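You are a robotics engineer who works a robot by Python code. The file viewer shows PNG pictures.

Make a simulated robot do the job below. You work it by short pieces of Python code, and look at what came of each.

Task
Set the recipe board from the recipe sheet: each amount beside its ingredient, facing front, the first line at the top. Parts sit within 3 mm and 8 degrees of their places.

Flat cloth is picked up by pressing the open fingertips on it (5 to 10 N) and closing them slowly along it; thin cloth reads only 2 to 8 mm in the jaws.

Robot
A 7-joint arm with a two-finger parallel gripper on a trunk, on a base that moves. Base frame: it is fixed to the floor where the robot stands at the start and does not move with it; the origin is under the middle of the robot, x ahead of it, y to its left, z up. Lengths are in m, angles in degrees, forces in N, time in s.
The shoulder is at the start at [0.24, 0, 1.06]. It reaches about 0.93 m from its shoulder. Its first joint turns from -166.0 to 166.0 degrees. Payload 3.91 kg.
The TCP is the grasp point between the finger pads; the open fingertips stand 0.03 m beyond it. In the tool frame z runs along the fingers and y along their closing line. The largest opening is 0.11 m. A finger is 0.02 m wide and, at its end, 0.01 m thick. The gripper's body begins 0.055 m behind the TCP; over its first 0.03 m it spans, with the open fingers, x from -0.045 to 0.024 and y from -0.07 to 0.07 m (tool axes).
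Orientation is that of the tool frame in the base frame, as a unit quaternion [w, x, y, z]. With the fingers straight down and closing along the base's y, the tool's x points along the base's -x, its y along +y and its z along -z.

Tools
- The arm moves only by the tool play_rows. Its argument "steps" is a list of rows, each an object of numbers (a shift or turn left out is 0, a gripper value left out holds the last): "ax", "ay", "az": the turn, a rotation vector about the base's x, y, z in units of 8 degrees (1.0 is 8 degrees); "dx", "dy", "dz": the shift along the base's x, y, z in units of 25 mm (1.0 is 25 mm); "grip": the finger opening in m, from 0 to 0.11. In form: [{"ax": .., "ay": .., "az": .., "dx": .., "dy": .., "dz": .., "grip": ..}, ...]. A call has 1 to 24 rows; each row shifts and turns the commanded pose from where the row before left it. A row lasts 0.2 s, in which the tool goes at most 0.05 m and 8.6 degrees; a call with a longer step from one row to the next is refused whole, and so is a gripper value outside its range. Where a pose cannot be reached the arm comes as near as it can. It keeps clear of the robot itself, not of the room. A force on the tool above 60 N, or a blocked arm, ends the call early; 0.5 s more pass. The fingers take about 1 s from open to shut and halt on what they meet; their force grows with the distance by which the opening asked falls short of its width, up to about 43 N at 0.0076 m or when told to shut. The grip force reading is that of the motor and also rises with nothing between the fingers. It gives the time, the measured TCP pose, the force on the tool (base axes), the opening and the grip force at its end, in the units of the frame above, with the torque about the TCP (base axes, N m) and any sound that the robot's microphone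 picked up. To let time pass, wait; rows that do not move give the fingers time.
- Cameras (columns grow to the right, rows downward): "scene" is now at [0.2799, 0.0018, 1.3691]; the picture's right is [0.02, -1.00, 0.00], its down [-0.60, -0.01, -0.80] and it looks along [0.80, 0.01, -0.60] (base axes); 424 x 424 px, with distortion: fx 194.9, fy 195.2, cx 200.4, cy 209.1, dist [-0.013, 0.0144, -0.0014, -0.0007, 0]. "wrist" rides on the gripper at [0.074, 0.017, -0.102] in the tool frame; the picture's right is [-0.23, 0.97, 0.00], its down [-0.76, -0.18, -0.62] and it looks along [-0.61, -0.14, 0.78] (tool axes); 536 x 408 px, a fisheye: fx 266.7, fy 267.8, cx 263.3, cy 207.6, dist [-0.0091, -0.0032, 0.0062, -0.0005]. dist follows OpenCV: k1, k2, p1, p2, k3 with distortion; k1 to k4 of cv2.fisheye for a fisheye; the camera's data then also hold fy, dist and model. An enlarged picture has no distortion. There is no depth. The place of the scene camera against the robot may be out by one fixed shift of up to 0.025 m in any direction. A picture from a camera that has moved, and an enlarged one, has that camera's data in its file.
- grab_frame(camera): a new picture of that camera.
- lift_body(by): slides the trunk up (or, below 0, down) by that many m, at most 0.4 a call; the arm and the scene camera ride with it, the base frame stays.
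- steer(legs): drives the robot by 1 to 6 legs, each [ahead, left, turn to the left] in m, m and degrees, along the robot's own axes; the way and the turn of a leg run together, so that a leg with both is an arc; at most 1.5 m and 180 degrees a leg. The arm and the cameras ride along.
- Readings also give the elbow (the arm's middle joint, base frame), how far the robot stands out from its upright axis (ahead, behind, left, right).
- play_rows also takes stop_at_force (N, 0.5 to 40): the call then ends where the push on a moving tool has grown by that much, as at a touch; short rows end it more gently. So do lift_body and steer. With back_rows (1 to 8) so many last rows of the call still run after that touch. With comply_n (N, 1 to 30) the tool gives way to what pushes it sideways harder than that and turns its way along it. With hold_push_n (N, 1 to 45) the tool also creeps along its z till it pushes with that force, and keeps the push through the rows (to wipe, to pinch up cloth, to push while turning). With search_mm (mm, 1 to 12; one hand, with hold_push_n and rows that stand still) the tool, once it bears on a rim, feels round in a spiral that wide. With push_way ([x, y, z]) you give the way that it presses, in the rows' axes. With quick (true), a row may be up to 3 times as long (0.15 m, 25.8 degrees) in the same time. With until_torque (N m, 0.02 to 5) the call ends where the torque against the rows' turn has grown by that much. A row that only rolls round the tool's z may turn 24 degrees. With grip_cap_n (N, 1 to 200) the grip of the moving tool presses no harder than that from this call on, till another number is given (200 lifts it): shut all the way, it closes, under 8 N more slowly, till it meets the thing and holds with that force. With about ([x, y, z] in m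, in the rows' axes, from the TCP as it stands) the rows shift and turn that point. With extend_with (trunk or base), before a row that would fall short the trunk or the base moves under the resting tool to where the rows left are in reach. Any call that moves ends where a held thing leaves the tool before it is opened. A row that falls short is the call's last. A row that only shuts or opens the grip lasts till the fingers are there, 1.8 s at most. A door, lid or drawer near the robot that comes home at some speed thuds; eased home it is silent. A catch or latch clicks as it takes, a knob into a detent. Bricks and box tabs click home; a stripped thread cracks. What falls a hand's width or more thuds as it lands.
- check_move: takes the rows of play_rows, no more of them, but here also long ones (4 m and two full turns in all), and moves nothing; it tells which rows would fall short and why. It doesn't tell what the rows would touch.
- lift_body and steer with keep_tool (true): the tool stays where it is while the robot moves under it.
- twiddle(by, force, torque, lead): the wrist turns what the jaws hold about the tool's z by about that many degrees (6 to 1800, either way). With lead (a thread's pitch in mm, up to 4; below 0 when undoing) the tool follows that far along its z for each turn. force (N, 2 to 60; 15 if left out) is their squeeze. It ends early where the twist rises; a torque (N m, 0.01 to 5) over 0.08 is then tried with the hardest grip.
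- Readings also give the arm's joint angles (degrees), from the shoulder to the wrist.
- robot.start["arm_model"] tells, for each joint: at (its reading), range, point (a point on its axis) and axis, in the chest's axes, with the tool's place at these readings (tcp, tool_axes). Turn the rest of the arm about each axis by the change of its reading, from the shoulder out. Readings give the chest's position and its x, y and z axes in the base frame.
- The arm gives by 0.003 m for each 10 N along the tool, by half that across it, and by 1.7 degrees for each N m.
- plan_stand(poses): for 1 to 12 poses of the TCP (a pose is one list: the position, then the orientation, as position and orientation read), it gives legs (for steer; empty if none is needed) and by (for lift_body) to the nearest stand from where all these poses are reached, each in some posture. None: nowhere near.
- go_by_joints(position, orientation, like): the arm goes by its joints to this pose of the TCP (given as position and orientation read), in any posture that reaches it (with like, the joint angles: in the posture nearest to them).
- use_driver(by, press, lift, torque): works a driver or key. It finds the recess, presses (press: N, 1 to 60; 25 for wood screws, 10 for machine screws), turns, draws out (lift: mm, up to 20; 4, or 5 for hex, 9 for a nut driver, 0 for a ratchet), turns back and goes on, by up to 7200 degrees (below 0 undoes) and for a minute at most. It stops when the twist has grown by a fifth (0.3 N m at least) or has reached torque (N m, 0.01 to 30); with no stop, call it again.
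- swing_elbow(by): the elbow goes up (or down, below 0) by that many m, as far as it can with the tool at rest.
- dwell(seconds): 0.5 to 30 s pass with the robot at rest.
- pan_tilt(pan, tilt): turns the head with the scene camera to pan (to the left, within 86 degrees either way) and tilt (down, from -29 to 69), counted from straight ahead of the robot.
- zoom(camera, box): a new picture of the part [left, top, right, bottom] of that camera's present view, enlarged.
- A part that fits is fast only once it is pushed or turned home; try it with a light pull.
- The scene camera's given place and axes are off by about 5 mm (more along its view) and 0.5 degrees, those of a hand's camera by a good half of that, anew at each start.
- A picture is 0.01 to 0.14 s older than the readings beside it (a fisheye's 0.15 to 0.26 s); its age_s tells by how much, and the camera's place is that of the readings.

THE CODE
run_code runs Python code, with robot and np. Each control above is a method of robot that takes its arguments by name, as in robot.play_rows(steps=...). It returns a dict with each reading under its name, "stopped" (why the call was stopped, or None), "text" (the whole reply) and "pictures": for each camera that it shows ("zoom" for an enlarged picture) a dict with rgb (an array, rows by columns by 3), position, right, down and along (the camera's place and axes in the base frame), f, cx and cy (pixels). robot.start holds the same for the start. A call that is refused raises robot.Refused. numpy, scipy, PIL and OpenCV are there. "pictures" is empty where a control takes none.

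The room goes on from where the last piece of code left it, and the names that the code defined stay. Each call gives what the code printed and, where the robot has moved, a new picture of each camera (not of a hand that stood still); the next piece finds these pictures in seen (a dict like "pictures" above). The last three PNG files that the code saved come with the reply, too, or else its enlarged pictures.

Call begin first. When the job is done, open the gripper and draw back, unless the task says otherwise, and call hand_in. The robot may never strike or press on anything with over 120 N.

Request:
begin()

```text
The code runs in /workdir/runs/start0.
time_s: 0.0
position: [0.3433, -0.3206, 1.2363]
orientation: [0.0, 0.0, 1.0, 0.0]
wrist_force: [0.9, -0.7, -0.3]
ft_torque: [-0.02, 0.01, 0.04]
finger_gap: 0.1099
grasp_force: 0.1
joint angles: [6.3, 122.4, 51.1, 101.9, 46.0, 114.1, 50.3]
elbow: [0.5262, -0.0591, 1.2729]
trunk travel left (down, up): [-0.575, 0.107]
robot x, y, heading: [-0.002, -0.0031, -0.1]
stands out: [0.605, 0.34, 0.34, 0.39]
chest position: [0.1407, 0.0002, 1.06]
chest axes: [[1.0, 0.0, 0.0], [0.0, 1.0, 0.0], [0.0, 0.0, 1.0]]
head pan, tilt: [1.0, 36.8]
at 0 s; pictures: scene, wrist
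```

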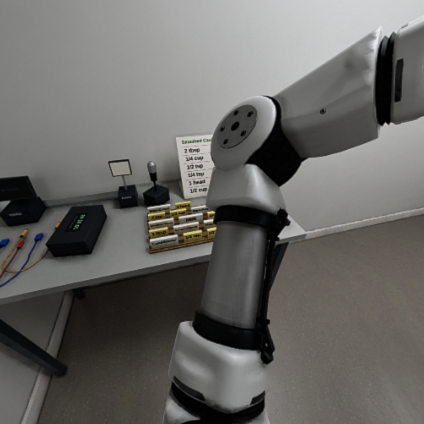

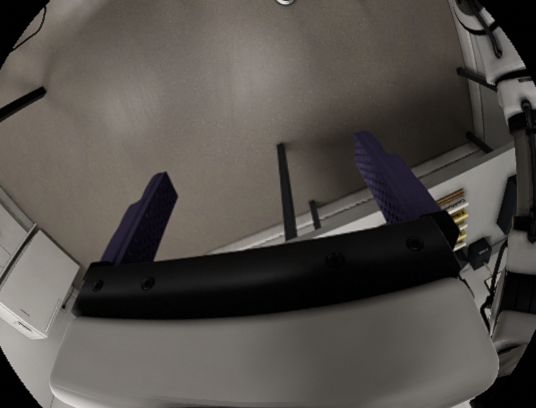

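```python
import json
s=robot.start
for k,v in s.items():
    if k!='pictures': print(k, v)
for k,v in s['pictures'].items():
    print(k,{a:b for a,b in v.items() if a!='rgb'})
r=robot.zoom(camera='scene',box=[130,120,270,260])
print(r['text'])
print({a:b for a,b in r['pictures']['zoom'].items() if a!='rgb'}, r['pictures']['zoom']['rgb'].shape)
```

```text
stopped None
text time_s: 0.0
position: [0.3433, -0.3206, 1.2363]
orientation: [0.0, 0.0, 1.0, 0.0]
wrist_force: [0.9, -0.7, -0.3]
ft_torque: [-0.02, 0.01, 0.04]
finger_gap: 0.1099
grasp_force: 0.1
joint angles: [6.3, 122.4, 51.1, 101.9, 46.0, 114.1, 50.3]
elbow: [0.5262, -0.0591, 1.2729]
trunk travel left (down, up): [-0.575, 0.107]
robot x, y, heading: [-0.002, -0.0031, -0.1]
stands out: [0.605, 0.34, 0.34, 0.39]
chest position: [0.1407, 0.0002, 1.06]
chest axes: [[1.0, 0.0, 0.0], [0.0, 1.0, 0.0], [0.0, 0.0, 1.0]]
head pan, tilt: [1.0, 36.8]
time_s 0.0
position [0.3433, -0.3206, 1.2363]
orientation [0.0, 0.0, 1.0, 0.0]
wrist_force [0.9, -0.7, -0.3]
ft_torque [-0.02, 0.01, 0.04]
finger_gap 0.1099
grasp_force 0.1
joint angles [6.3, 122.4, 51.1, 101.9, 46.0, 114.1, 50.3]
elbow [0.5262, -0.0591, 1.2729]
trunk travel left (down, up) [-0.575, 0.107]
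robot x, y, heading [-0.002, -0.0031, -0.1]
stands out [0.605, 0.34, 0.34, 0.39]
chest position [0.1407, 0.0002, 1.06]
chest axes [[1.0, 0.0, 0.0], [0.0, 1.0, 0.0], [0.0, 0.0, 1.0]]
head pan, tilt [1.0, 36.8]
arm_model {'at': [6.26, 122.4, 51.1, 101.93, 46.01, 114.06, 50.29], 'range': [[-164.0, 164.0], [-66.0, 124.0], [-147.0, 147.0], [2.0, 147.0], [-164.0, 164.0], [-115.0, 115.0], [-172.0, 172.0]], 'point': [[0.1, 0.0, 0.1], [0.1, 0.0, 0.0], [0.1906, -0.0099, 0.0579], [0.3873, -0.0591, 0.2116], [0.346, -0.1485, 0.281], [0.2031, -0.3204, 0.3809], [0.2031, -0.3204, 0.3109]], 'axis': [[0.0, 0.0, -1.0], [-0.109, -0.994, 0.0], [0.8393, -0.092, 0.5358], [0.346, -0.6697, -0.657], [-0.5838, -0.7019, 0.408], [0.7688, -0.6395, -0.0002], [-0.0004, -0.0001, -1.0]], 'slides': [False, False, False, False, False, False, False], 'tcp': [0.203, -0.3204, 0.1759], 'tool_axes': [[-1.0, 0.0008, 0.0004], [0.0008, 1.0, -0.0001], [-0.0004, -0.0001, -1.0]]}
scene {'position': array([0.2799, 0.0018, 1.3691]), 'right': array([ 0.0166, -0.9999,  0.    ]), 'down': array([-0.5986, -0.0099, -0.801 ]), 'along': array([ 0.8009,  0.0133, -0.5987]), 'f': 194.9, 'cx': 200.4, 'cy': 209.1, 'fy': 195.2, 'dist': array([-0.013 ,  0.0144, -0.0014, -0.0007,  0.    ]), 'model': 'radial', 'age_s': 0.023}
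wrist {'position': array([ 0.2689, -0.3026,  1.3384]), 'right': array([ 0.2275,  0.9738, -0.001 ]), 'down': array([ 0.7621, -0.1774,  0.6226]), 'along': array([ 0.6062, -0.1424, -0.7825]), 'f': 266.7, 'cx': 263.3, 'cy': 207.6, 'fy': 267.8, 'dist': array([-0.0091, -0.0032,  0.0062, -0.0005]), 'model': 'fisheye', 'age_s': 0.229}
3.02 times; it has an f, cx and cy of its own
{'position': array([0.2799, 0.0018, 1.3691]), 'right': array([ 0.0166, -0.9999,  0.    ]), 'down': array([-0.5986, -0.0099, -0.801 ]), 'along': array([ 0.8009,  0.0133, -0.5987]), 'f': 588.5, 'cx': 213.0, 'cy': 269.3, 'age_s': 0.023} (424, 424, 3)
at 0 s; pictures: 002_zoom.png
```

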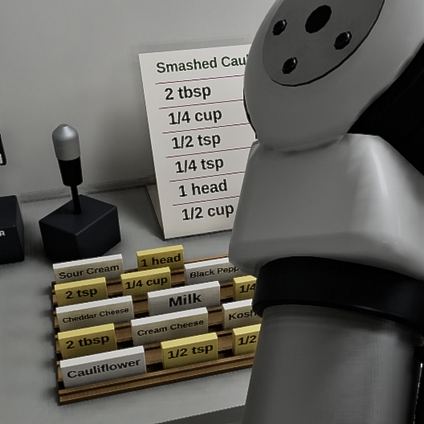

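```python
r=robot.swing_elbow(by=-0.3)
print(r['text'])
```

```text
time_s: 0.7
position: [0.3431, -0.3206, 1.2363]
orientation: [-0.001, 0.0, 1.0, 0.0]
wrist_force: [0.5, 0.3, 0.1]
ft_torque: [0.03, 0.05, -0.01]
finger_gap: 0.1099
grasp_force: 0.0
joint angles: [7.2, 121.5, 50.6, 101.8, 46.6, 115.0, 49.4]
elbow: [0.5302, -0.0633, 1.2678]
out of reach, approached as far as the arm can: row 1
trunk travel left (down, up): [-0.575, 0.107]
robot x, y, heading: [-0.002, -0.0031, -0.1]
stands out: [0.606, 0.34, 0.34, 0.39]
chest position: [0.1393, -0.0005, 1.0587]
chest axes: [[1.0, 0.0, 0.0001], [0.0, 1.0, -0.0001], [-0.0001, 0.0001, 1.0]]
head pan, tilt: [1.0, 36.8]
at 1 s; pictures: scene, wrist
```

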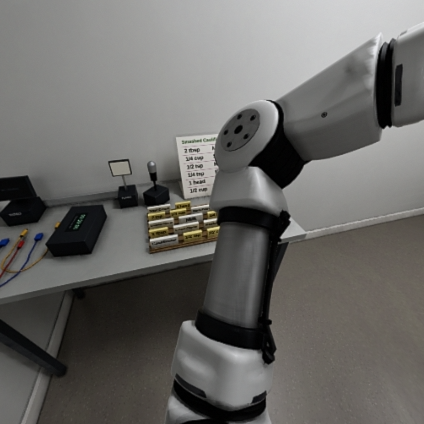

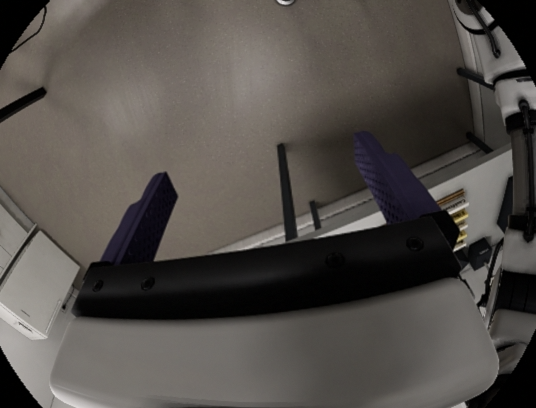

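```python
from PIL import Image
import cv2
ims=[]
for p,t in [(60,35),(-60,35),(25,40),(0,65)]:
    r=robot.pan_tilt(pan=p,tilt=t)
    g=r['pictures'] if r['pictures'] else robot.grab_frame(camera='scene')['pictures']
    ims.append(g['scene']['rgb'])
    print({a:b for a,b in g['scene'].items() if a!='rgb'})
Image.fromarray(np.vstack([np.hstack(ims[:2]),np.hstack(ims[2:])])).save('a.png')
r=robot.pan_tilt(pan=0,tilt=37)
```

```text
{'position': array([0.2257, 0.0966, 1.372 ]), 'right': array([ 0.8662, -0.4997,  0.    ]), 'down': array([-0.286 , -0.4957, -0.8201]), 'along': array([ 0.4098,  0.7103, -0.5723]), 'f': 194.9, 'cx': 200.4, 'cy': 209.1, 'fy': 195.2, 'dist': array([-0.013 ,  0.0144, -0.0014, -0.0007,  0.    ]), 'model': 'radial', 'age_s': 0.038}
{'position': array([ 0.2257, -0.0966,  1.3718]), 'right': array([-0.866, -0.5  ,  0.   ]), 'down': array([-0.2869,  0.4968, -0.8191]), 'along': array([ 0.4096, -0.7093, -0.5737]), 'f': 194.9, 'cx': 200.4, 'cy': 209.1, 'fy': 195.2, 'dist': array([-0.013 ,  0.0144, -0.0014, -0.0007,  0.    ]), 'model': 'radial', 'age_s': 0.033}
{'position': array([0.2669, 0.0452, 1.3623]), 'right': array([ 0.423 , -0.9061,  0.    ]), 'down': array([-0.5823, -0.2719, -0.7662]), 'along': array([ 0.6942,  0.3241, -0.6426]), 'f': 194.9, 'cx': 200.4, 'cy': 209.1, 'fy': 195.2, 'dist': array([-0.013 ,  0.0144, -0.0014, -0.0007,  0.    ]), 'model': 'radial', 'age_s': 0.019}
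{'position': array([ 2.4270e-01, -1.0000e-04,  1.3224e+00]), 'right': array([-7.e-04, -1.e+00,  0.e+00]), 'down': array([-9.067e-01,  6.000e-04, -4.218e-01]), 'along': array([ 4.218e-01, -3.000e-04, -9.067e-01]), 'f': 194.9, 'cx': 200.4, 'cy': 209.1, 'fy': 195.2, 'dist': array([-0.013 ,  0.0144, -0.0014, -0.0007,  0.    ]), 'model': 'radial', 'age_s': 0.04}
at 9 s; pictures: scene, wrist, a.png
```

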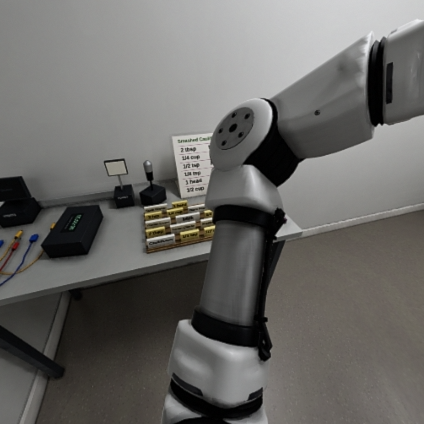

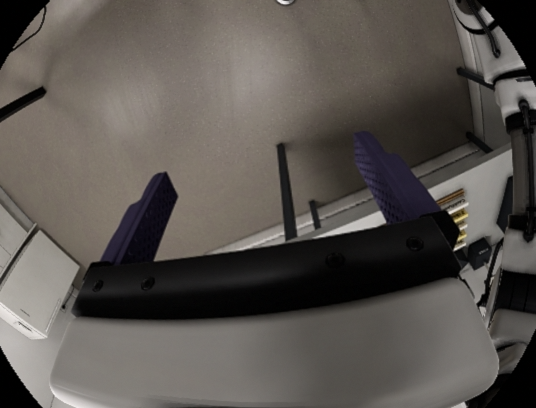

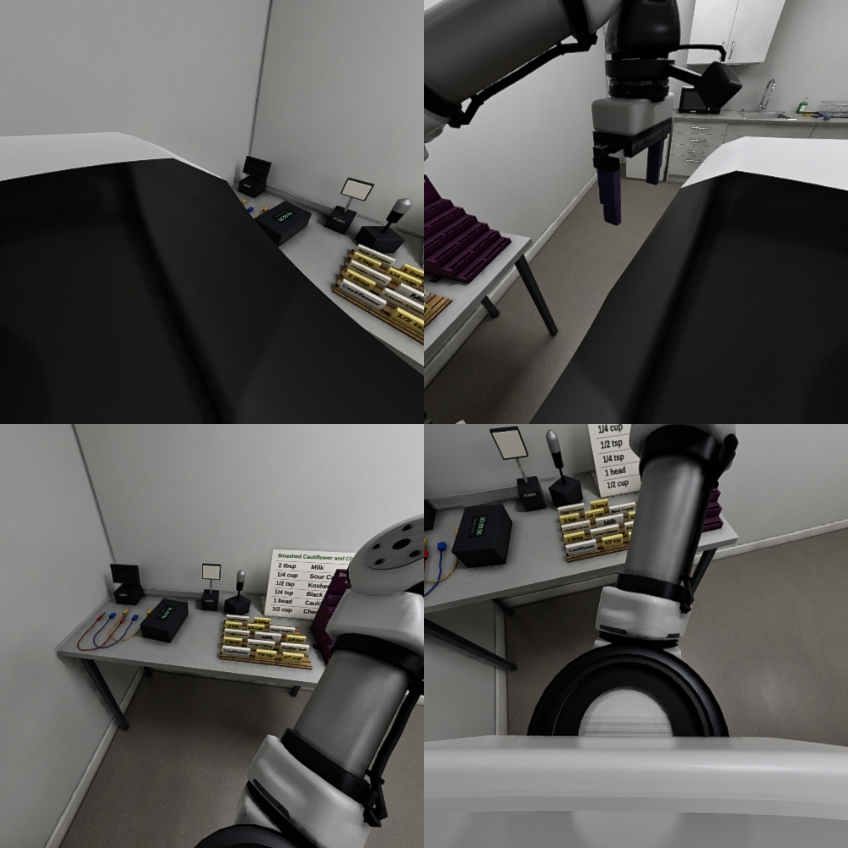

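```python
from scipy.spatial.transform import Rotation as Rot
import time
AM=robot.start['arm_model']
def q2R(q): return Rot.from_quat([q[1],q[2],q[3],q[0]]).as_matrix()
def R2q(R):
    x,y,z,w=Rot.from_matrix(R).as_quat(); return [float(w),float(x),float(y),float(z)]
def fk(q):
    # returns joint points, tcp, axes in chest frame
    R=np.eye(3); t=np.zeros(3); pts=[]
    for i in range(7):
        p=np.array(AM['point'][i]); a=np.array(AM['axis'][i]); a=a/np.linalg.norm(a)
        pts.append(R@p+t)
        Ri=Rot.from_rotvec(a*np.radians(q[i]-AM['at'][i])).as_matrix()
        ti=p-Ri@p
        t=R@ti+t; R=R@Ri
    return np.array(pts), R@np.array(AM['tcp'])+t, R@np.array(AM['tool_axes']).T
print(fk([7.2,121.5,50.6,101.8,46.6,115.0,49.4]))
print(fk([0,0,0,0,0,0,0]))
for d in [(0,-8,-4),(-4,-12,-6),(-6,-14,-8)]:
    print(d, robot.check_move(steps=[dict(dx=d[0],dy=d[1],dz=d[2])])['text'])
```

```text
(array([[ 0.1       ,  0.        ,  0.1       ],
       [ 0.1       ,  0.        ,  0.        ],
       [ 0.19131653, -0.01149754,  0.0564613 ],
       [ 0.389454  , -0.06400891,  0.20719059],
       [ 0.34768102, -0.15215834,  0.27789495],
       [ 0.2032884 , -0.32061457,  0.38144833],
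       [ 0.20327064, -0.32059916,  0.31144834]]), array([ 0.20313617, -0.32056863,  0.17644837]), array([[-1.00000005e+00,  5.25134917e-04, -6.55266161e-04],
       [ 5.25012143e-04,  1.00000018e+00,  1.26211981e-04],
       [ 6.55412545e-04,  1.26187917e-04, -9.99999862e-01]]))
(array([[ 1.00000000e-01,  0.00000000e+00,  1.00000000e-01],
       [ 1.00000000e-01,  0.00000000e+00,  0.00000000e+00],
       [ 1.00051716e-01,  3.48033092e-05, -1.07975813e-01],
       [ 1.35328686e-01,  1.92546486e-05, -3.59949532e-01],
       [ 1.00006788e-01,  3.19668215e-05, -4.75131012e-01],
       [ 1.00024878e-01, -2.35142022e-05, -7.19977957e-01],
       [ 1.00054350e-01, -3.94952761e-05, -7.89977949e-01]]), array([ 1.00020265e-01, -2.39714029e-05, -9.24977981e-01]), array([[-1.00000040e+00,  9.52095758e-06,  8.83379379e-05],
       [ 9.48233349e-06,  1.00000032e+00,  1.52610313e-05],
       [-8.82578210e-05,  1.55818761e-05, -1.00000008e+00]]))
(0, -8, -4) every row is in reach
(-4, -12, -6) every row is in reach
(-6, -14, -8) every row is in reach
at 9 s; pictures: scene, wrist
```

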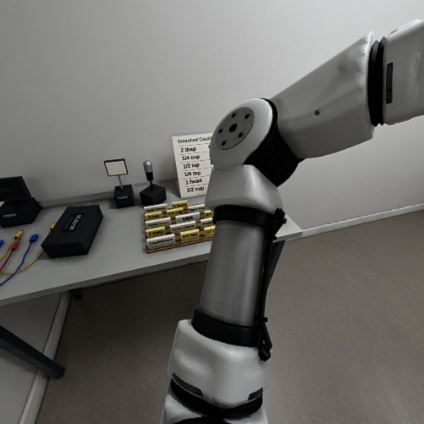

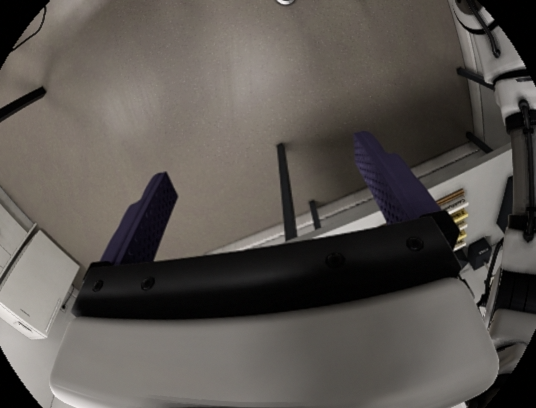

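```python
ST={}
def upd(r):
    for k,v in r.items():
        if k not in('pictures','text'): ST[k]=v
    return r
def brief(r):
    print('pos',r['position'],'q',r['orientation'],'F',r['wrist_force'],'T',r.get('ft_torque'),'gap',r['finger_gap'],'gf',r['grasp_force'],'stopped',r['stopped'])
    known=('time_s','position','orientation','wrist_force','ft_torque','finger_gap','grasp_force','joint angles','elbow','trunk travel','robot x','stands out','chest ','head pan')
    for l in r['text'].split('\n'):
        if not l.startswith(known): print('   !',l)
def rows_to(p0,R0,p1,R1,step=0.03,astep=6.0,grip=None,nmin=1):
    d=np.array(p1)-np.array(p0); rv=np.degrees(Rot.from_matrix(R1@R0.T).as_rotvec())
    n=int(max(nmin,np.ceil(np.linalg.norm(d)/step-1e-9),np.ceil(np.linalg.norm(rv)/astep-1e-9)))
    rows=[]
    for i in range(n):
        row=dict(dx=d[0]/n/0.025,dy=d[1]/n/0.025,dz=d[2]/n/0.025,ax=rv[0]/n/8,ay=rv[1]/n/8,az=rv[2]/n/8)
        row={k:float(v) for k,v in row.items()}
        if grip is not None: row['grip']=float(grip)
        rows.append(row)
    return rows
def cur():
    return np.array(ST['position']),q2R(ST['orientation'])
def move(p=None,R=None,step=0.03,astep=6.0,grip=None,quiet=False,**kw):
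    p0,R0=cur()
    if p is None: p=p0
    if R is None: R=R0
    rows=rows_to(p0,R0,p,R,step,astep,grip)
    for i in range(0,len(rows),24):
        r=upd(robot.play_rows(steps=rows[i:i+24],**kw))
        if r['stopped'] or 'out of reach' in r['text']: break
    if not quiet: brief(r)
    return r
upd(robot.dwell(seconds=0.5))
r=move([0.25,-0.60,1.10])
print(r['text'])
```

```text
pos [0.249, -0.6014, 1.0982] q [0.0, 0.0, 1.0, 0.002] F [0.6, -0.2, 0.2] T [0.0, -0.04, 0.01] gap 0.1099 gf 0.0 stopped None
   ! joints allow a turn about the tool's z of: [110.0, -230.0]
time_s: 12.5
position: [0.249, -0.6014, 1.0982]
orientation: [0.0, 0.0, 1.0, 0.002]
wrist_force: [0.6, -0.2, 0.2]
ft_torque: [0.0, -0.04, 0.01]
finger_gap: 0.1099
grasp_force: 0.0
joint angles: [54.6, 114.5, 87.2, 63.5, 68.7, 103.2, 58.8]
elbow: [0.402, -0.2867, 1.213]
joints allow a turn about the tool's z of: [110.0, -230.0]
trunk travel left (down, up): [-0.575, 0.107]
robot x, y, heading: [-0.002, -0.0031, -0.1]
stands out: [0.473, 0.34, 0.34, 0.671]
chest position: [0.1393, -0.0008, 1.0588]
chest axes: [[1.0, 0.0, 0.0001], [0.0, 1.0, 0.0002], [-0.0001, -0.0002, 1.0]]
head pan, tilt: [0.0, 37.0]
at 13 s; pictures: scene, wrist
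```

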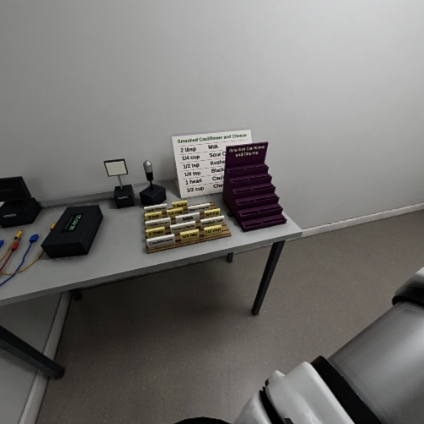

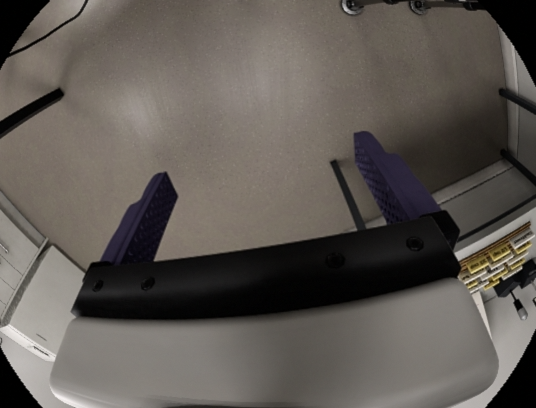

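```python
Z={}
def zoom(cam,box,name=None,scale=2):
    r=robot.zoom(camera=cam,box=[float(b) for b in box]); z=r['pictures']['zoom']
    if name:
        Z[name]=z
        im=Image.fromarray(z['rgb']); 
        if scale!=1: im=im.resize((im.width*scale,im.height*scale),Image.BICUBIC)
        im.save(name+'.png')
    return z
zoom('scene',[165,120,275,230],'z_sheet')
zoom('scene',[205,135,305,235],'z_board')
zoom('scene',[138,175,238,275],'z_rack')
```

```text
at 13 s; pictures: z_sheet.png, z_board.png, z_rack.png
```

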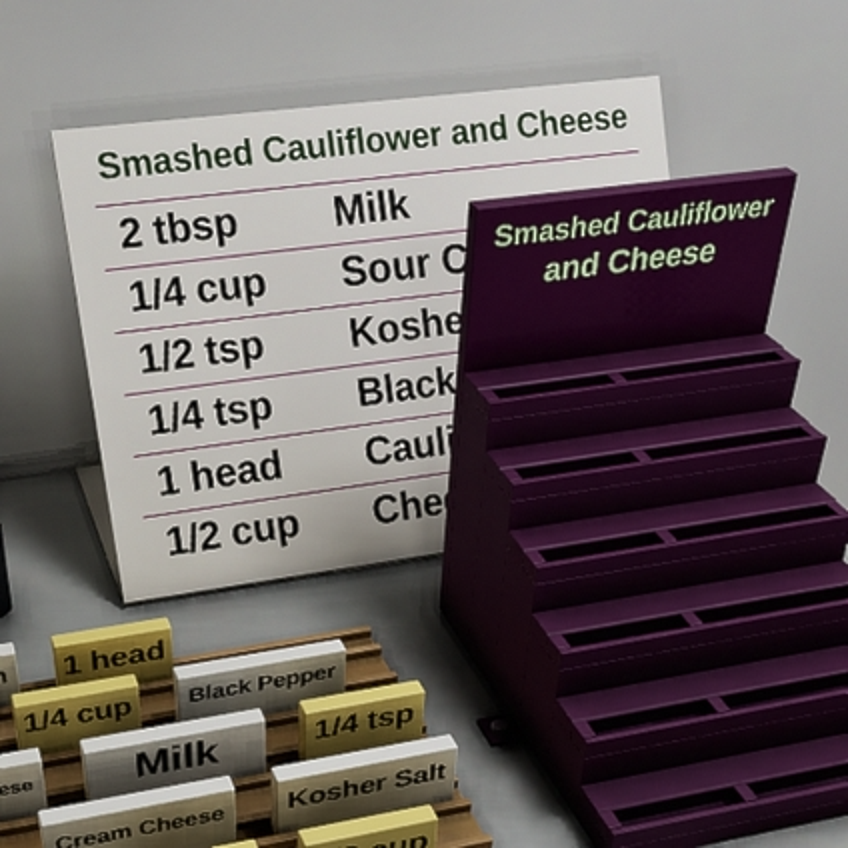

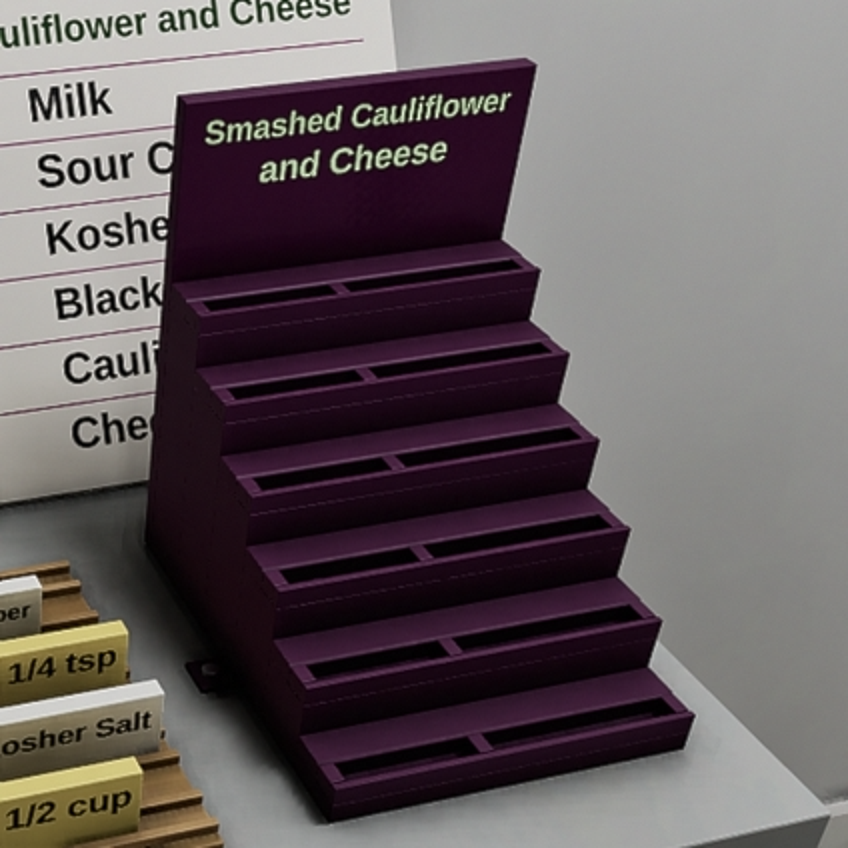

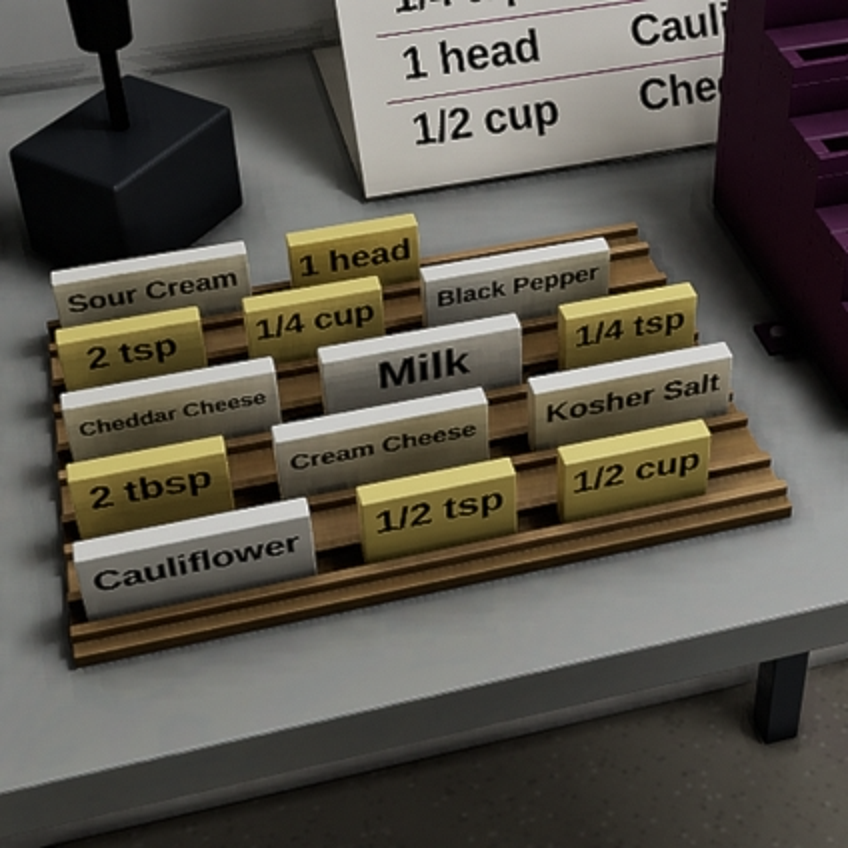

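```python
def ray(c,u,v):
    f=c['f']; fy=c.get('fy',f)
    if 'dist' in c and c.get('model')=='fisheye':
        K=np.array([[f,0,c['cx']],[0,fy,c['cy']],[0,0,1.]])
        xd=(u-c['cx'])/f; yd=(v-c['cy'])/fy; td=np.hypot(xd,yd); th=td; k=c['dist']
        for _ in range(20):
            th=td/(1+k[0]*th**2+k[1]*th**4+k[2]*th**6+k[3]*th**8)
        s=np.sin(th)/td if td>1e-9 else 1
        d=xd*s*c['right']+yd*s*c['down']+np.cos(th)*c['along']
    elif 'dist' in c:
        K=np.array([[f,0,c['cx']],[0,fy,c['cy']],[0,0,1.]])
        x,y=cv2.undistortPoints(np.array([[[u,v]]],float),K,np.array(c['dist']))[0,0]
        d=x*c['right']+y*c['down']+c['along']
    else:
        d=(u-c['cx'])/f*c['right']+(v-c['cy'])/fy*c['down']+c['along']
    return np.array(c['position']),d/np.linalg.norm(d)
def proj(c,P):
    P=np.atleast_2d(P)-c['position']; x=P@c['right']; y=P@c['down']; z=P@c['along']
    f=c['f']; fy=c.get('fy',f)
    if c.get('model')=='fisheye':
        r=np.hypot(x,y); th=np.arctan2(r,z); k=c['dist']
        td=th*(1+k[0]*th**2+k[1]*th**4+k[2]*th**6+k[3]*th**8); s=td/np.maximum(r,1e-12)
        return np.c_[c['cx']+f*x*s,c['cy']+fy*y*s]
    x=x/z;y=y/z
    if 'dist' in c:
        k1,k2,p1,p2,k3=c['dist']; r2=x*x+y*y; s=1+k1*r2+k2*r2**2+k3*r2**3
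        x,y=x*s+2*p1*x*y+p2*(r2+2*x*x), y*s+p1*(r2+2*y*y)+2*p2*x*y
    return np.c_[c['cx']+f*x,c['cy']+fy*y]
def hitz(c,u,v,z):
    o,d=ray(c,u,v); return o+d*(z-o[2])/d[2]
def tri(obs):
    A=np.zeros((3,3));b=np.zeros(3)
    for c,u,v in obs:
        o,d=ray(c,u,v); M=np.eye(3)-np.outer(d,d); A+=M;b+=M@o
    P=np.linalg.solve(A,b)
    return P,[float(np.linalg.norm(np.cross(P-ray(c,u,v)[0],ray(c,u,v)[1]))) for c,u,v in obs]
S0=seen['scene']
print(hitz(S0,256,314,0))
for z in (0.72,0.75,0.8):
    print(z,hitz(S0,302,231,z),hitz(S0,0,299,z),hitz(S0,147,253,z),hitz(S0,231,235,z))
r=upd(robot.lift_body(by=-0.2)); brief(r)
r=upd(robot.pan_tilt(pan=0,tilt=25))
zoom('scene',[165,120,305,260],'z2')
```

```text
[ 0.90665065 -0.38048259  0.        ]
0.72 [ 0.96389091 -0.49105626  0.72      ] [0.62996294 0.68264596 0.72      ] [0.82981803 0.22679721 0.72      ] [ 0.93790594 -0.1447525   0.72      ]
0.75 [ 0.93221077 -0.46834069  0.75      ] [0.61374244 0.65102346 0.75      ] [0.80434498 0.21627883 0.75      ] [ 0.90742881 -0.13806952  0.75      ]
0.8 [ 0.87941055 -0.43048141  0.8       ] [0.58670826 0.5983193  0.8       ] [0.76188988 0.19874818 0.8       ] [ 0.8566336  -0.12693121  0.8       ]
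pos [0.2492, -0.6012, 0.8994] q [0.0, 0.0, 1.0, 0.0] F [0.7, -0.5, 0.1] T [-0.03, 0.01, -0.01] gap 0.1099 gf 0.0 stopped None
at 16 s; pictures: scene, wrist, z2.png
```

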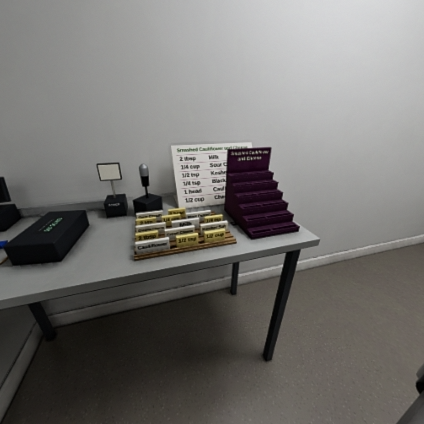

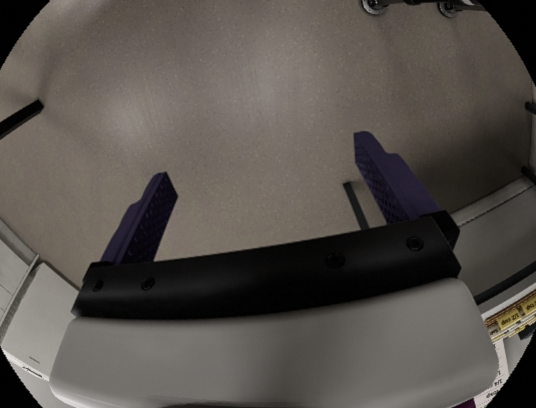

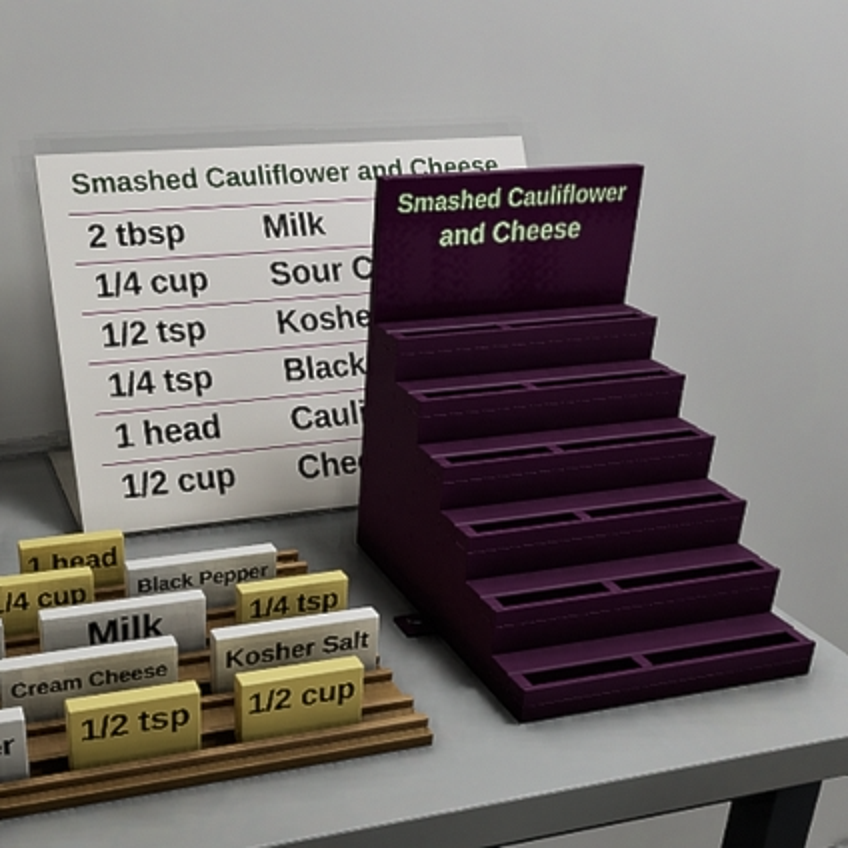

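```python
def t2(*a): 
    return tri([(Z[n],(u+.5)/2-.5,(v+.5)/2-.5) for n,u,v in a])
for name,a in dict(
 boardTL=[('z_board',179,96),('z2',377,177)],
 boardTR=[('z_board',537,65),('z2',644,168)],
 boardFLb=[('z_board',329,821),('z2',522,721)],
 boardFRb=[('z_board',686,748),('z2',809,673)],
 boardFRt=[('z_board',695,716),('z2',815,642)],
 boardBLb=[('z_board',146,541),('z2',358,540)],
 top_FR=[('z_board',541,269),('z2',657,317)],
 rackFR=[('z_rack',791,516),('z2',432,742)],
 sheetTL=[('z_sheet',52,130),('z2',35,155)],
 sheetTR=[('z_sheet',659,76),('z2',522,136)],
 sheetBL=[('z_sheet',125,603),('z2',84,531)],
 half_cupTR=[('z_rack',710,432),('z2',363,665)],
 half_cupTL=[('z_rack',562,459),('z2',238,684)],
).items():
    P,e=t2(*a); print(name,P.round(4),np.round(e,4))
print(tri([(S0,302,231),(seen['scene'],320,240)]))
```

```text
boardTL [ 1.1063 -0.1106  1.082 ] [0.0004 0.0004]
boardTR [ 1.1559 -0.3063  1.0813] [0.0001 0.0001]
boardFLb [ 0.8626 -0.1796  0.8106] [0.0001 0.0001]
boardFRb [ 0.9198 -0.3739  0.8079] [0.0006 0.0006]
boardFRt [ 0.9167 -0.371   0.832 ] [0.0006 0.0006]
boardBLb [ 1.0954 -0.1105  0.8181] [0.0006 0.0006]
top_FR [ 1.1119 -0.316   0.9852] [0.0004 0.0004]
rackFR [ 0.8397 -0.1241  0.8118] [0.0008 0.0008]
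sheetTL [1.2482 0.1388 1.0791] [0.0003 0.0003]
sheetTR [ 1.3642 -0.269   1.0809] [0.0002 0.0002]
sheetBL [1.0786 0.0945 0.8334] [0.0008 0.0008]
half_cupTR [ 0.8495 -0.0838  0.8563] [0.0006 0.0006]
half_cupTL [ 0.8339 -0.0146  0.8538] [0.001 0.001]
(array([ 0.88747639, -0.43865173,  0.79112551]), [0.0019442260880781343, 0.0019442260880783626])
at 16 s; pictures: none, as the robot has not moved
```

```python
r=upd(robot.lift_body(by=0.28)); brief(r); print(r['trunk travel left (down, up)'])
ims=[]
for p,t in [(-45,20),(-20,50)]:
    r=upd(robot.pan_tilt(pan=p,tilt=t))
    ims.append(robot.grab_frame(camera='scene')['pictures']['scene']['rgb'])
Image.fromarray(np.hstack(ims)).save('a.png')
```

```text
pos [0.2491, -0.5989, 1.1783] q [0.0, 0.0, 1.0, 0.0] F [0.9, -0.1, -0.2] T [0.0, 0.01, 0.02] gap 0.1099 gf 0.1 stopped None
[-0.655, 0.027]
at 23 s; pictures: scene, wrist, a.png
```

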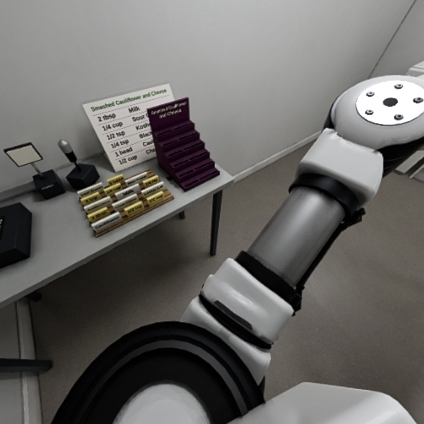

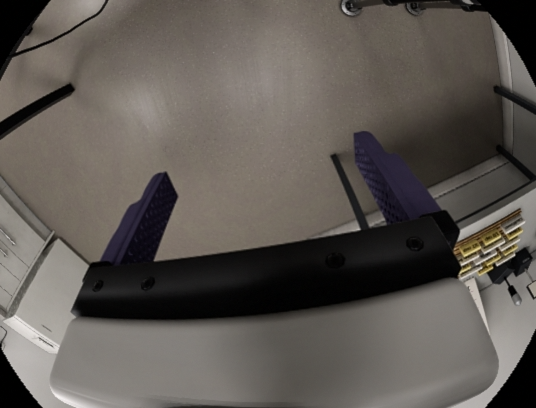

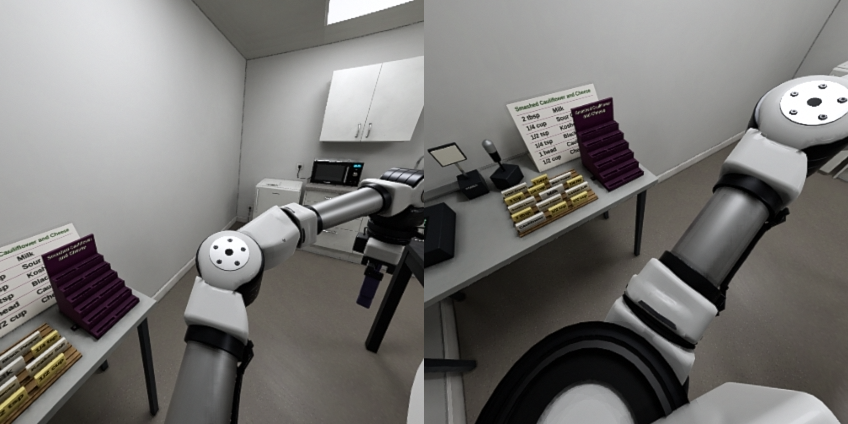

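```python
r=upd(robot.pan_tilt(pan=0,tilt=42))
r=upd(robot.steer(legs=[[0,0,16.0],[0.20,-0.30,0]])); print(r['text'])
```

```text
time_s: 28.6
position: [0.6701, -0.754, 1.1795]
orientation: [0.0, -0.134, 0.991, 0.0]
wrist_force: [-0.2, -0.6, -0.2]
ft_torque: [-0.02, -0.02, -0.01]
finger_gap: 0.1099
grasp_force: 0.1
joint angles: [54.5, 114.7, 87.1, 63.7, 68.7, 103.0, 58.8]
elbow: [0.7306, -0.4091, 1.2892]
trunk travel left (down, up): [-0.653, 0.029]
robot x, y, heading: [0.2698, -0.2439, 15.6]
stands out: [0.473, 0.34, 0.34, 0.67]
chest position: [0.4048, -0.2048, 1.138]
chest axes: [[0.964, 0.266, 0.0003], [-0.266, 0.964, -0.0006], [-0.0005, 0.0005, 1.0]]
head pan, tilt: [0.0, 41.9]
at 29 s; pictures: scene, wrist
```

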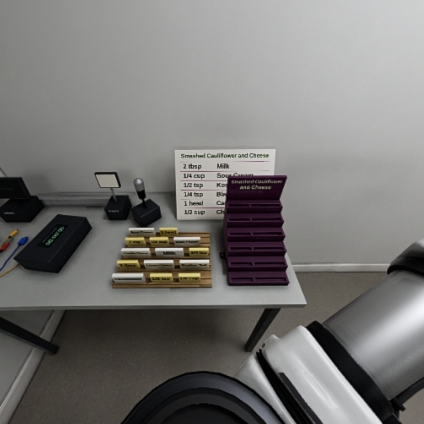

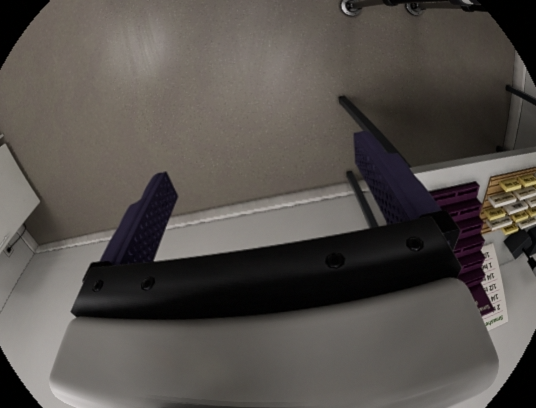

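```python
S1=seen['scene']
zoom('scene',[105,200,217,312],'r1')
zoom('scene',[195,172,311,288],'b1')
zoom('scene',[170,135,285,250],'s1')
```

```text
at 29 s; pictures: r1.png, b1.png, s1.png
```

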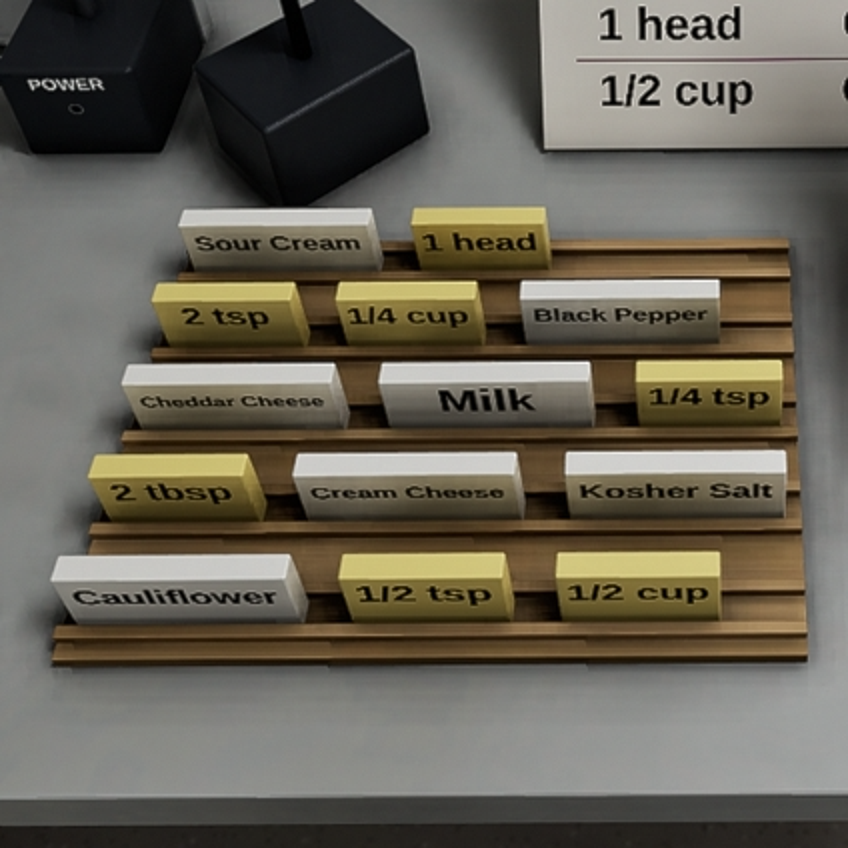

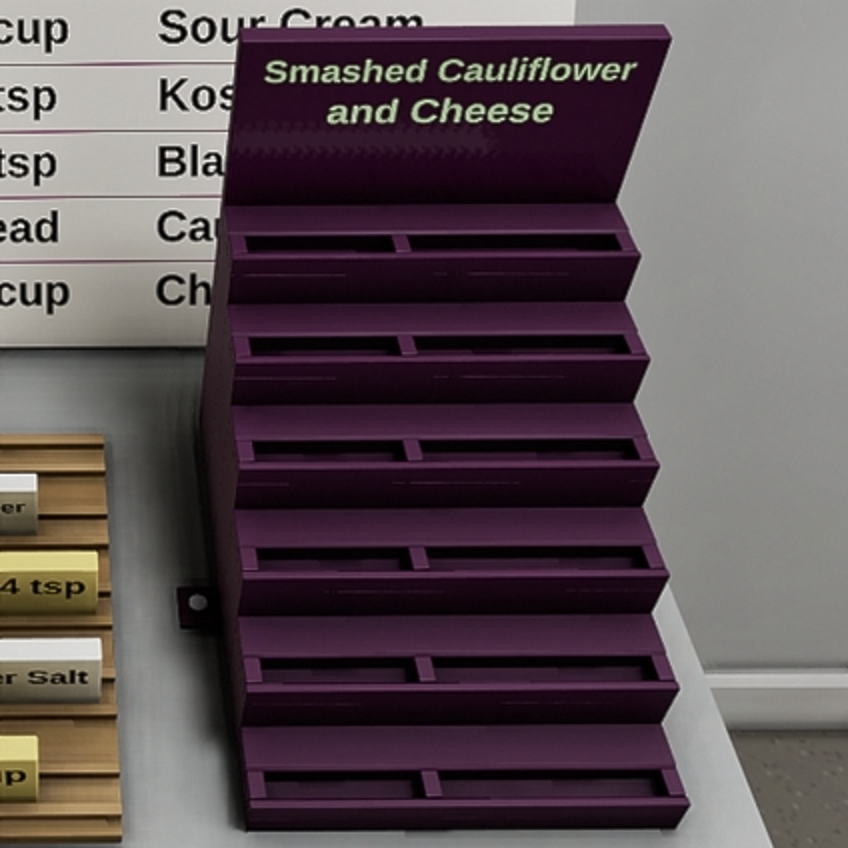

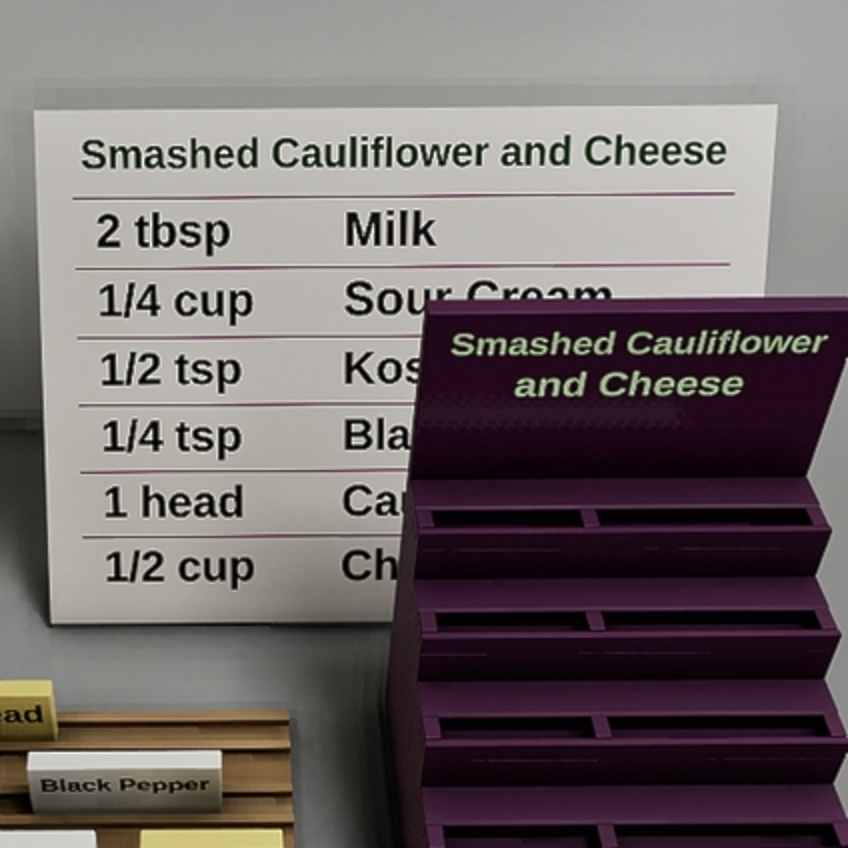

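```python
TH=np.radians(15.6)
RW=np.array([[np.cos(TH),-np.sin(TH),0],[np.sin(TH),np.cos(TH),0],[0,0,1]])
def W(u,v,z): return RW@np.array([u,v,z],float)
def toW(p): return np.array(p)@RW
RG=RW@np.array([[0,-1,0],[-1,0,0],[0,0,-1.]]).T   # tool x=-v, y=-u, z down
print(RG, np.linalg.det(RG), R2q(RG))
def h2(n,u,v,z): return toW(hitz(Z[n],(u+.5)/2-.5,(v+.5)/2-.5,z))
for name,a in dict(
 boardTL=[('z_board',179,96),('z2',377,177),('b1',241,28)],
 boardTR=[('z_board',537,65),('z2',644,168),('b1',672,40)],
 boardFLb=[('z_board',329,821),('z2',522,721),('b1',248,829)],
 boardFRb=[('z_board',686,748),('z2',809,673),('b1',676,828)],
 boardFRt=[('z_board',695,716),('z2',815,642),('b1',690,803)],
 top_FR=[('z_board',541,269),('z2',657,317),('b1',641,255)],
 rackFR=[('z_rack',791,516),('z2',432,742),('r1',807,661)],
 half_cupTR=[('z_rack',710,432),('z2',363,665),('r1',720,574)],
 half_cupTL=[('z_rack',562,459),('z2',238,684),('r1',556,575)],
).items():
    P,e=t2(*a); print(name,toW(P).round(4),np.round(e,4))
print(toW(ST['chest position']), toW(ST['position']))
p0,R0=cur()
for tgt in [W(0.85,-0.5,1.25),W(0.85,-0.2,1.15)]:
    print(robot.check_move(steps=rows_to(p0,R0,tgt,RG,0.1,20))['text'])
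```

```text
[[ 0.26891982 -0.96316257  0.        ]
 [-0.96316257 -0.26891982  0.        ]
 [ 0.          0.         -1.        ]] 1.0 [0.0, 0.7965299180241963, -0.6045991148623749, 0.0]
boardTL [ 1.0321 -0.4018  1.0833] [0.001  0.0008 0.0014]
boardTR [ 1.0212 -0.598   1.084 ] [0.0014 0.0013 0.0016]
boardFLb [ 0.7822 -0.4038  0.8116] [0.0009 0.0008 0.0016]
boardFRb [ 0.7811 -0.6013  0.8125] [0.0021 0.0009 0.0026]
boardFRt [ 0.7824 -0.6014  0.8334] [0.0018 0.0006 0.0024]
top_FR [ 0.9813 -0.5988  0.9875] [0.0014 0.001  0.002 ]
rackFR [ 0.7768 -0.3453  0.8112] [0.0015 0.0002 0.0015]
half_cupTR [ 0.7918 -0.3069  0.8597] [0.0012 0.0007 0.0011]
half_cupTL [ 0.793  -0.2363  0.8588] [0.0014 0.0011 0.0003]
[ 0.33481343 -0.30611444  1.138     ] [ 0.44264969 -0.90642775  1.1795    ]
every row is in reach
every row is in reach
at 29 s; pictures: scene, wrist
```

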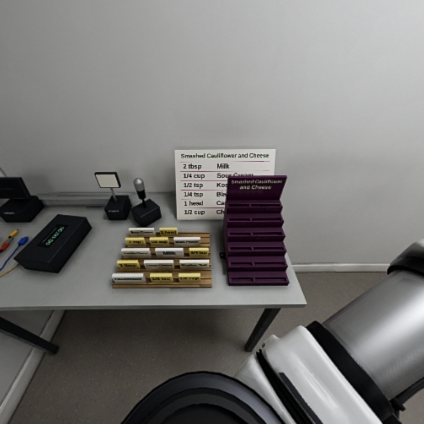

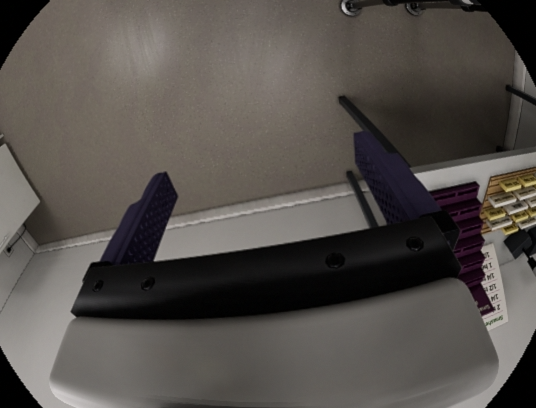

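```python
r=move(W(0.82,-0.55,1.18),RG); print(r['text'])
```

```text
pos [0.9358, -0.3102, 1.1794] q [0.001, 0.797, -0.604, 0.002] F [-0.3, -0.2, 0.7] T [0.01, 0.02, -0.01] gap 0.1099 gf 0.1 stopped None
   ! joints allow a turn about the tool's z of: [170.0, -180.0]
time_s: 32.7
position: [0.9358, -0.3102, 1.1794]
orientation: [0.001, 0.797, -0.604, 0.002]
wrist_force: [-0.3, -0.2, 0.7]
ft_torque: [0.01, 0.02, -0.01]
finger_gap: 0.1099
grasp_force: 0.1
joint angles: [-24.0, 114.4, 72.4, 100.3, 62.2, 101.2, 6.8]
elbow: [0.7723, 0.002, 1.2962]
joints allow a turn about the tool's z of: [170.0, -180.0]
trunk travel left (down, up): [-0.653, 0.029]
robot x, y, heading: [0.2702, -0.2442, 15.6]
stands out: [0.693, 0.34, 0.34, 0.343]
chest position: [0.4046, -0.2044, 1.1393]
chest axes: [[0.964, 0.2659, 0.0001], [-0.2659, 0.964, 0.0001], [-0.0001, -0.0002, 1.0]]
head pan, tilt: [0.0, 41.9]
at 33 s; pictures: scene, wrist
```

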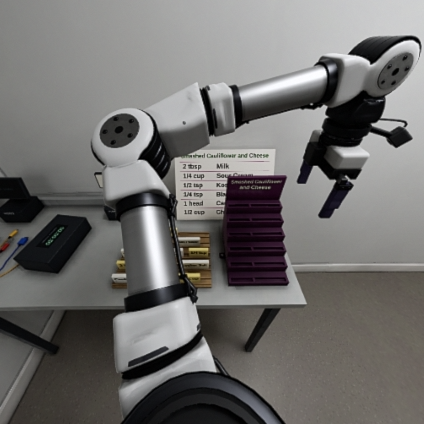

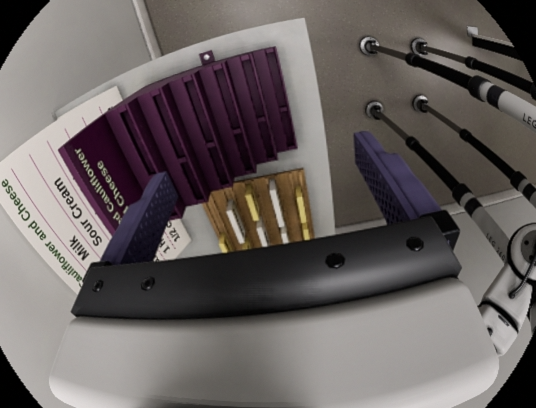

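```python
z=zoom('wrist',[150,30,320,200],'w1'); print({a:b for a,b in z.items() if a!='rgb'}, z['rgb'].shape)
print({a:b for a,b in seen['wrist'].items() if a!='rgb'})
z=zoom('scene',[280,90,424,234],'hand')
```

```text
{'position': array([ 0.9397, -0.385 ,  1.282 ]), 'right': array([-9.99e-01, -4.39e-02,  7.00e-04]), 'down': array([-0.0341,  0.7838,  0.6201]), 'along': array([-0.0279,  0.6195, -0.7845]), 'f': 650.2, 'cx': 362.0, 'cy': 554.4, 'age_s': 0.225} (536, 536, 3)
{'position': array([ 0.9397, -0.385 ,  1.282 ]), 'right': array([-9.99e-01, -4.39e-02,  7.00e-04]), 'down': array([-0.0341,  0.7838,  0.6201]), 'along': array([-0.0279,  0.6195, -0.7845]), 'f': 266.7, 'cx': 263.3, 'cy': 207.6, 'fy': 267.8, 'dist': array([-0.0091, -0.0032,  0.0062, -0.0005]), 'model': 'fisheye', 'age_s': 0.225}
at 33 s; pictures: w1.png, hand.png
```

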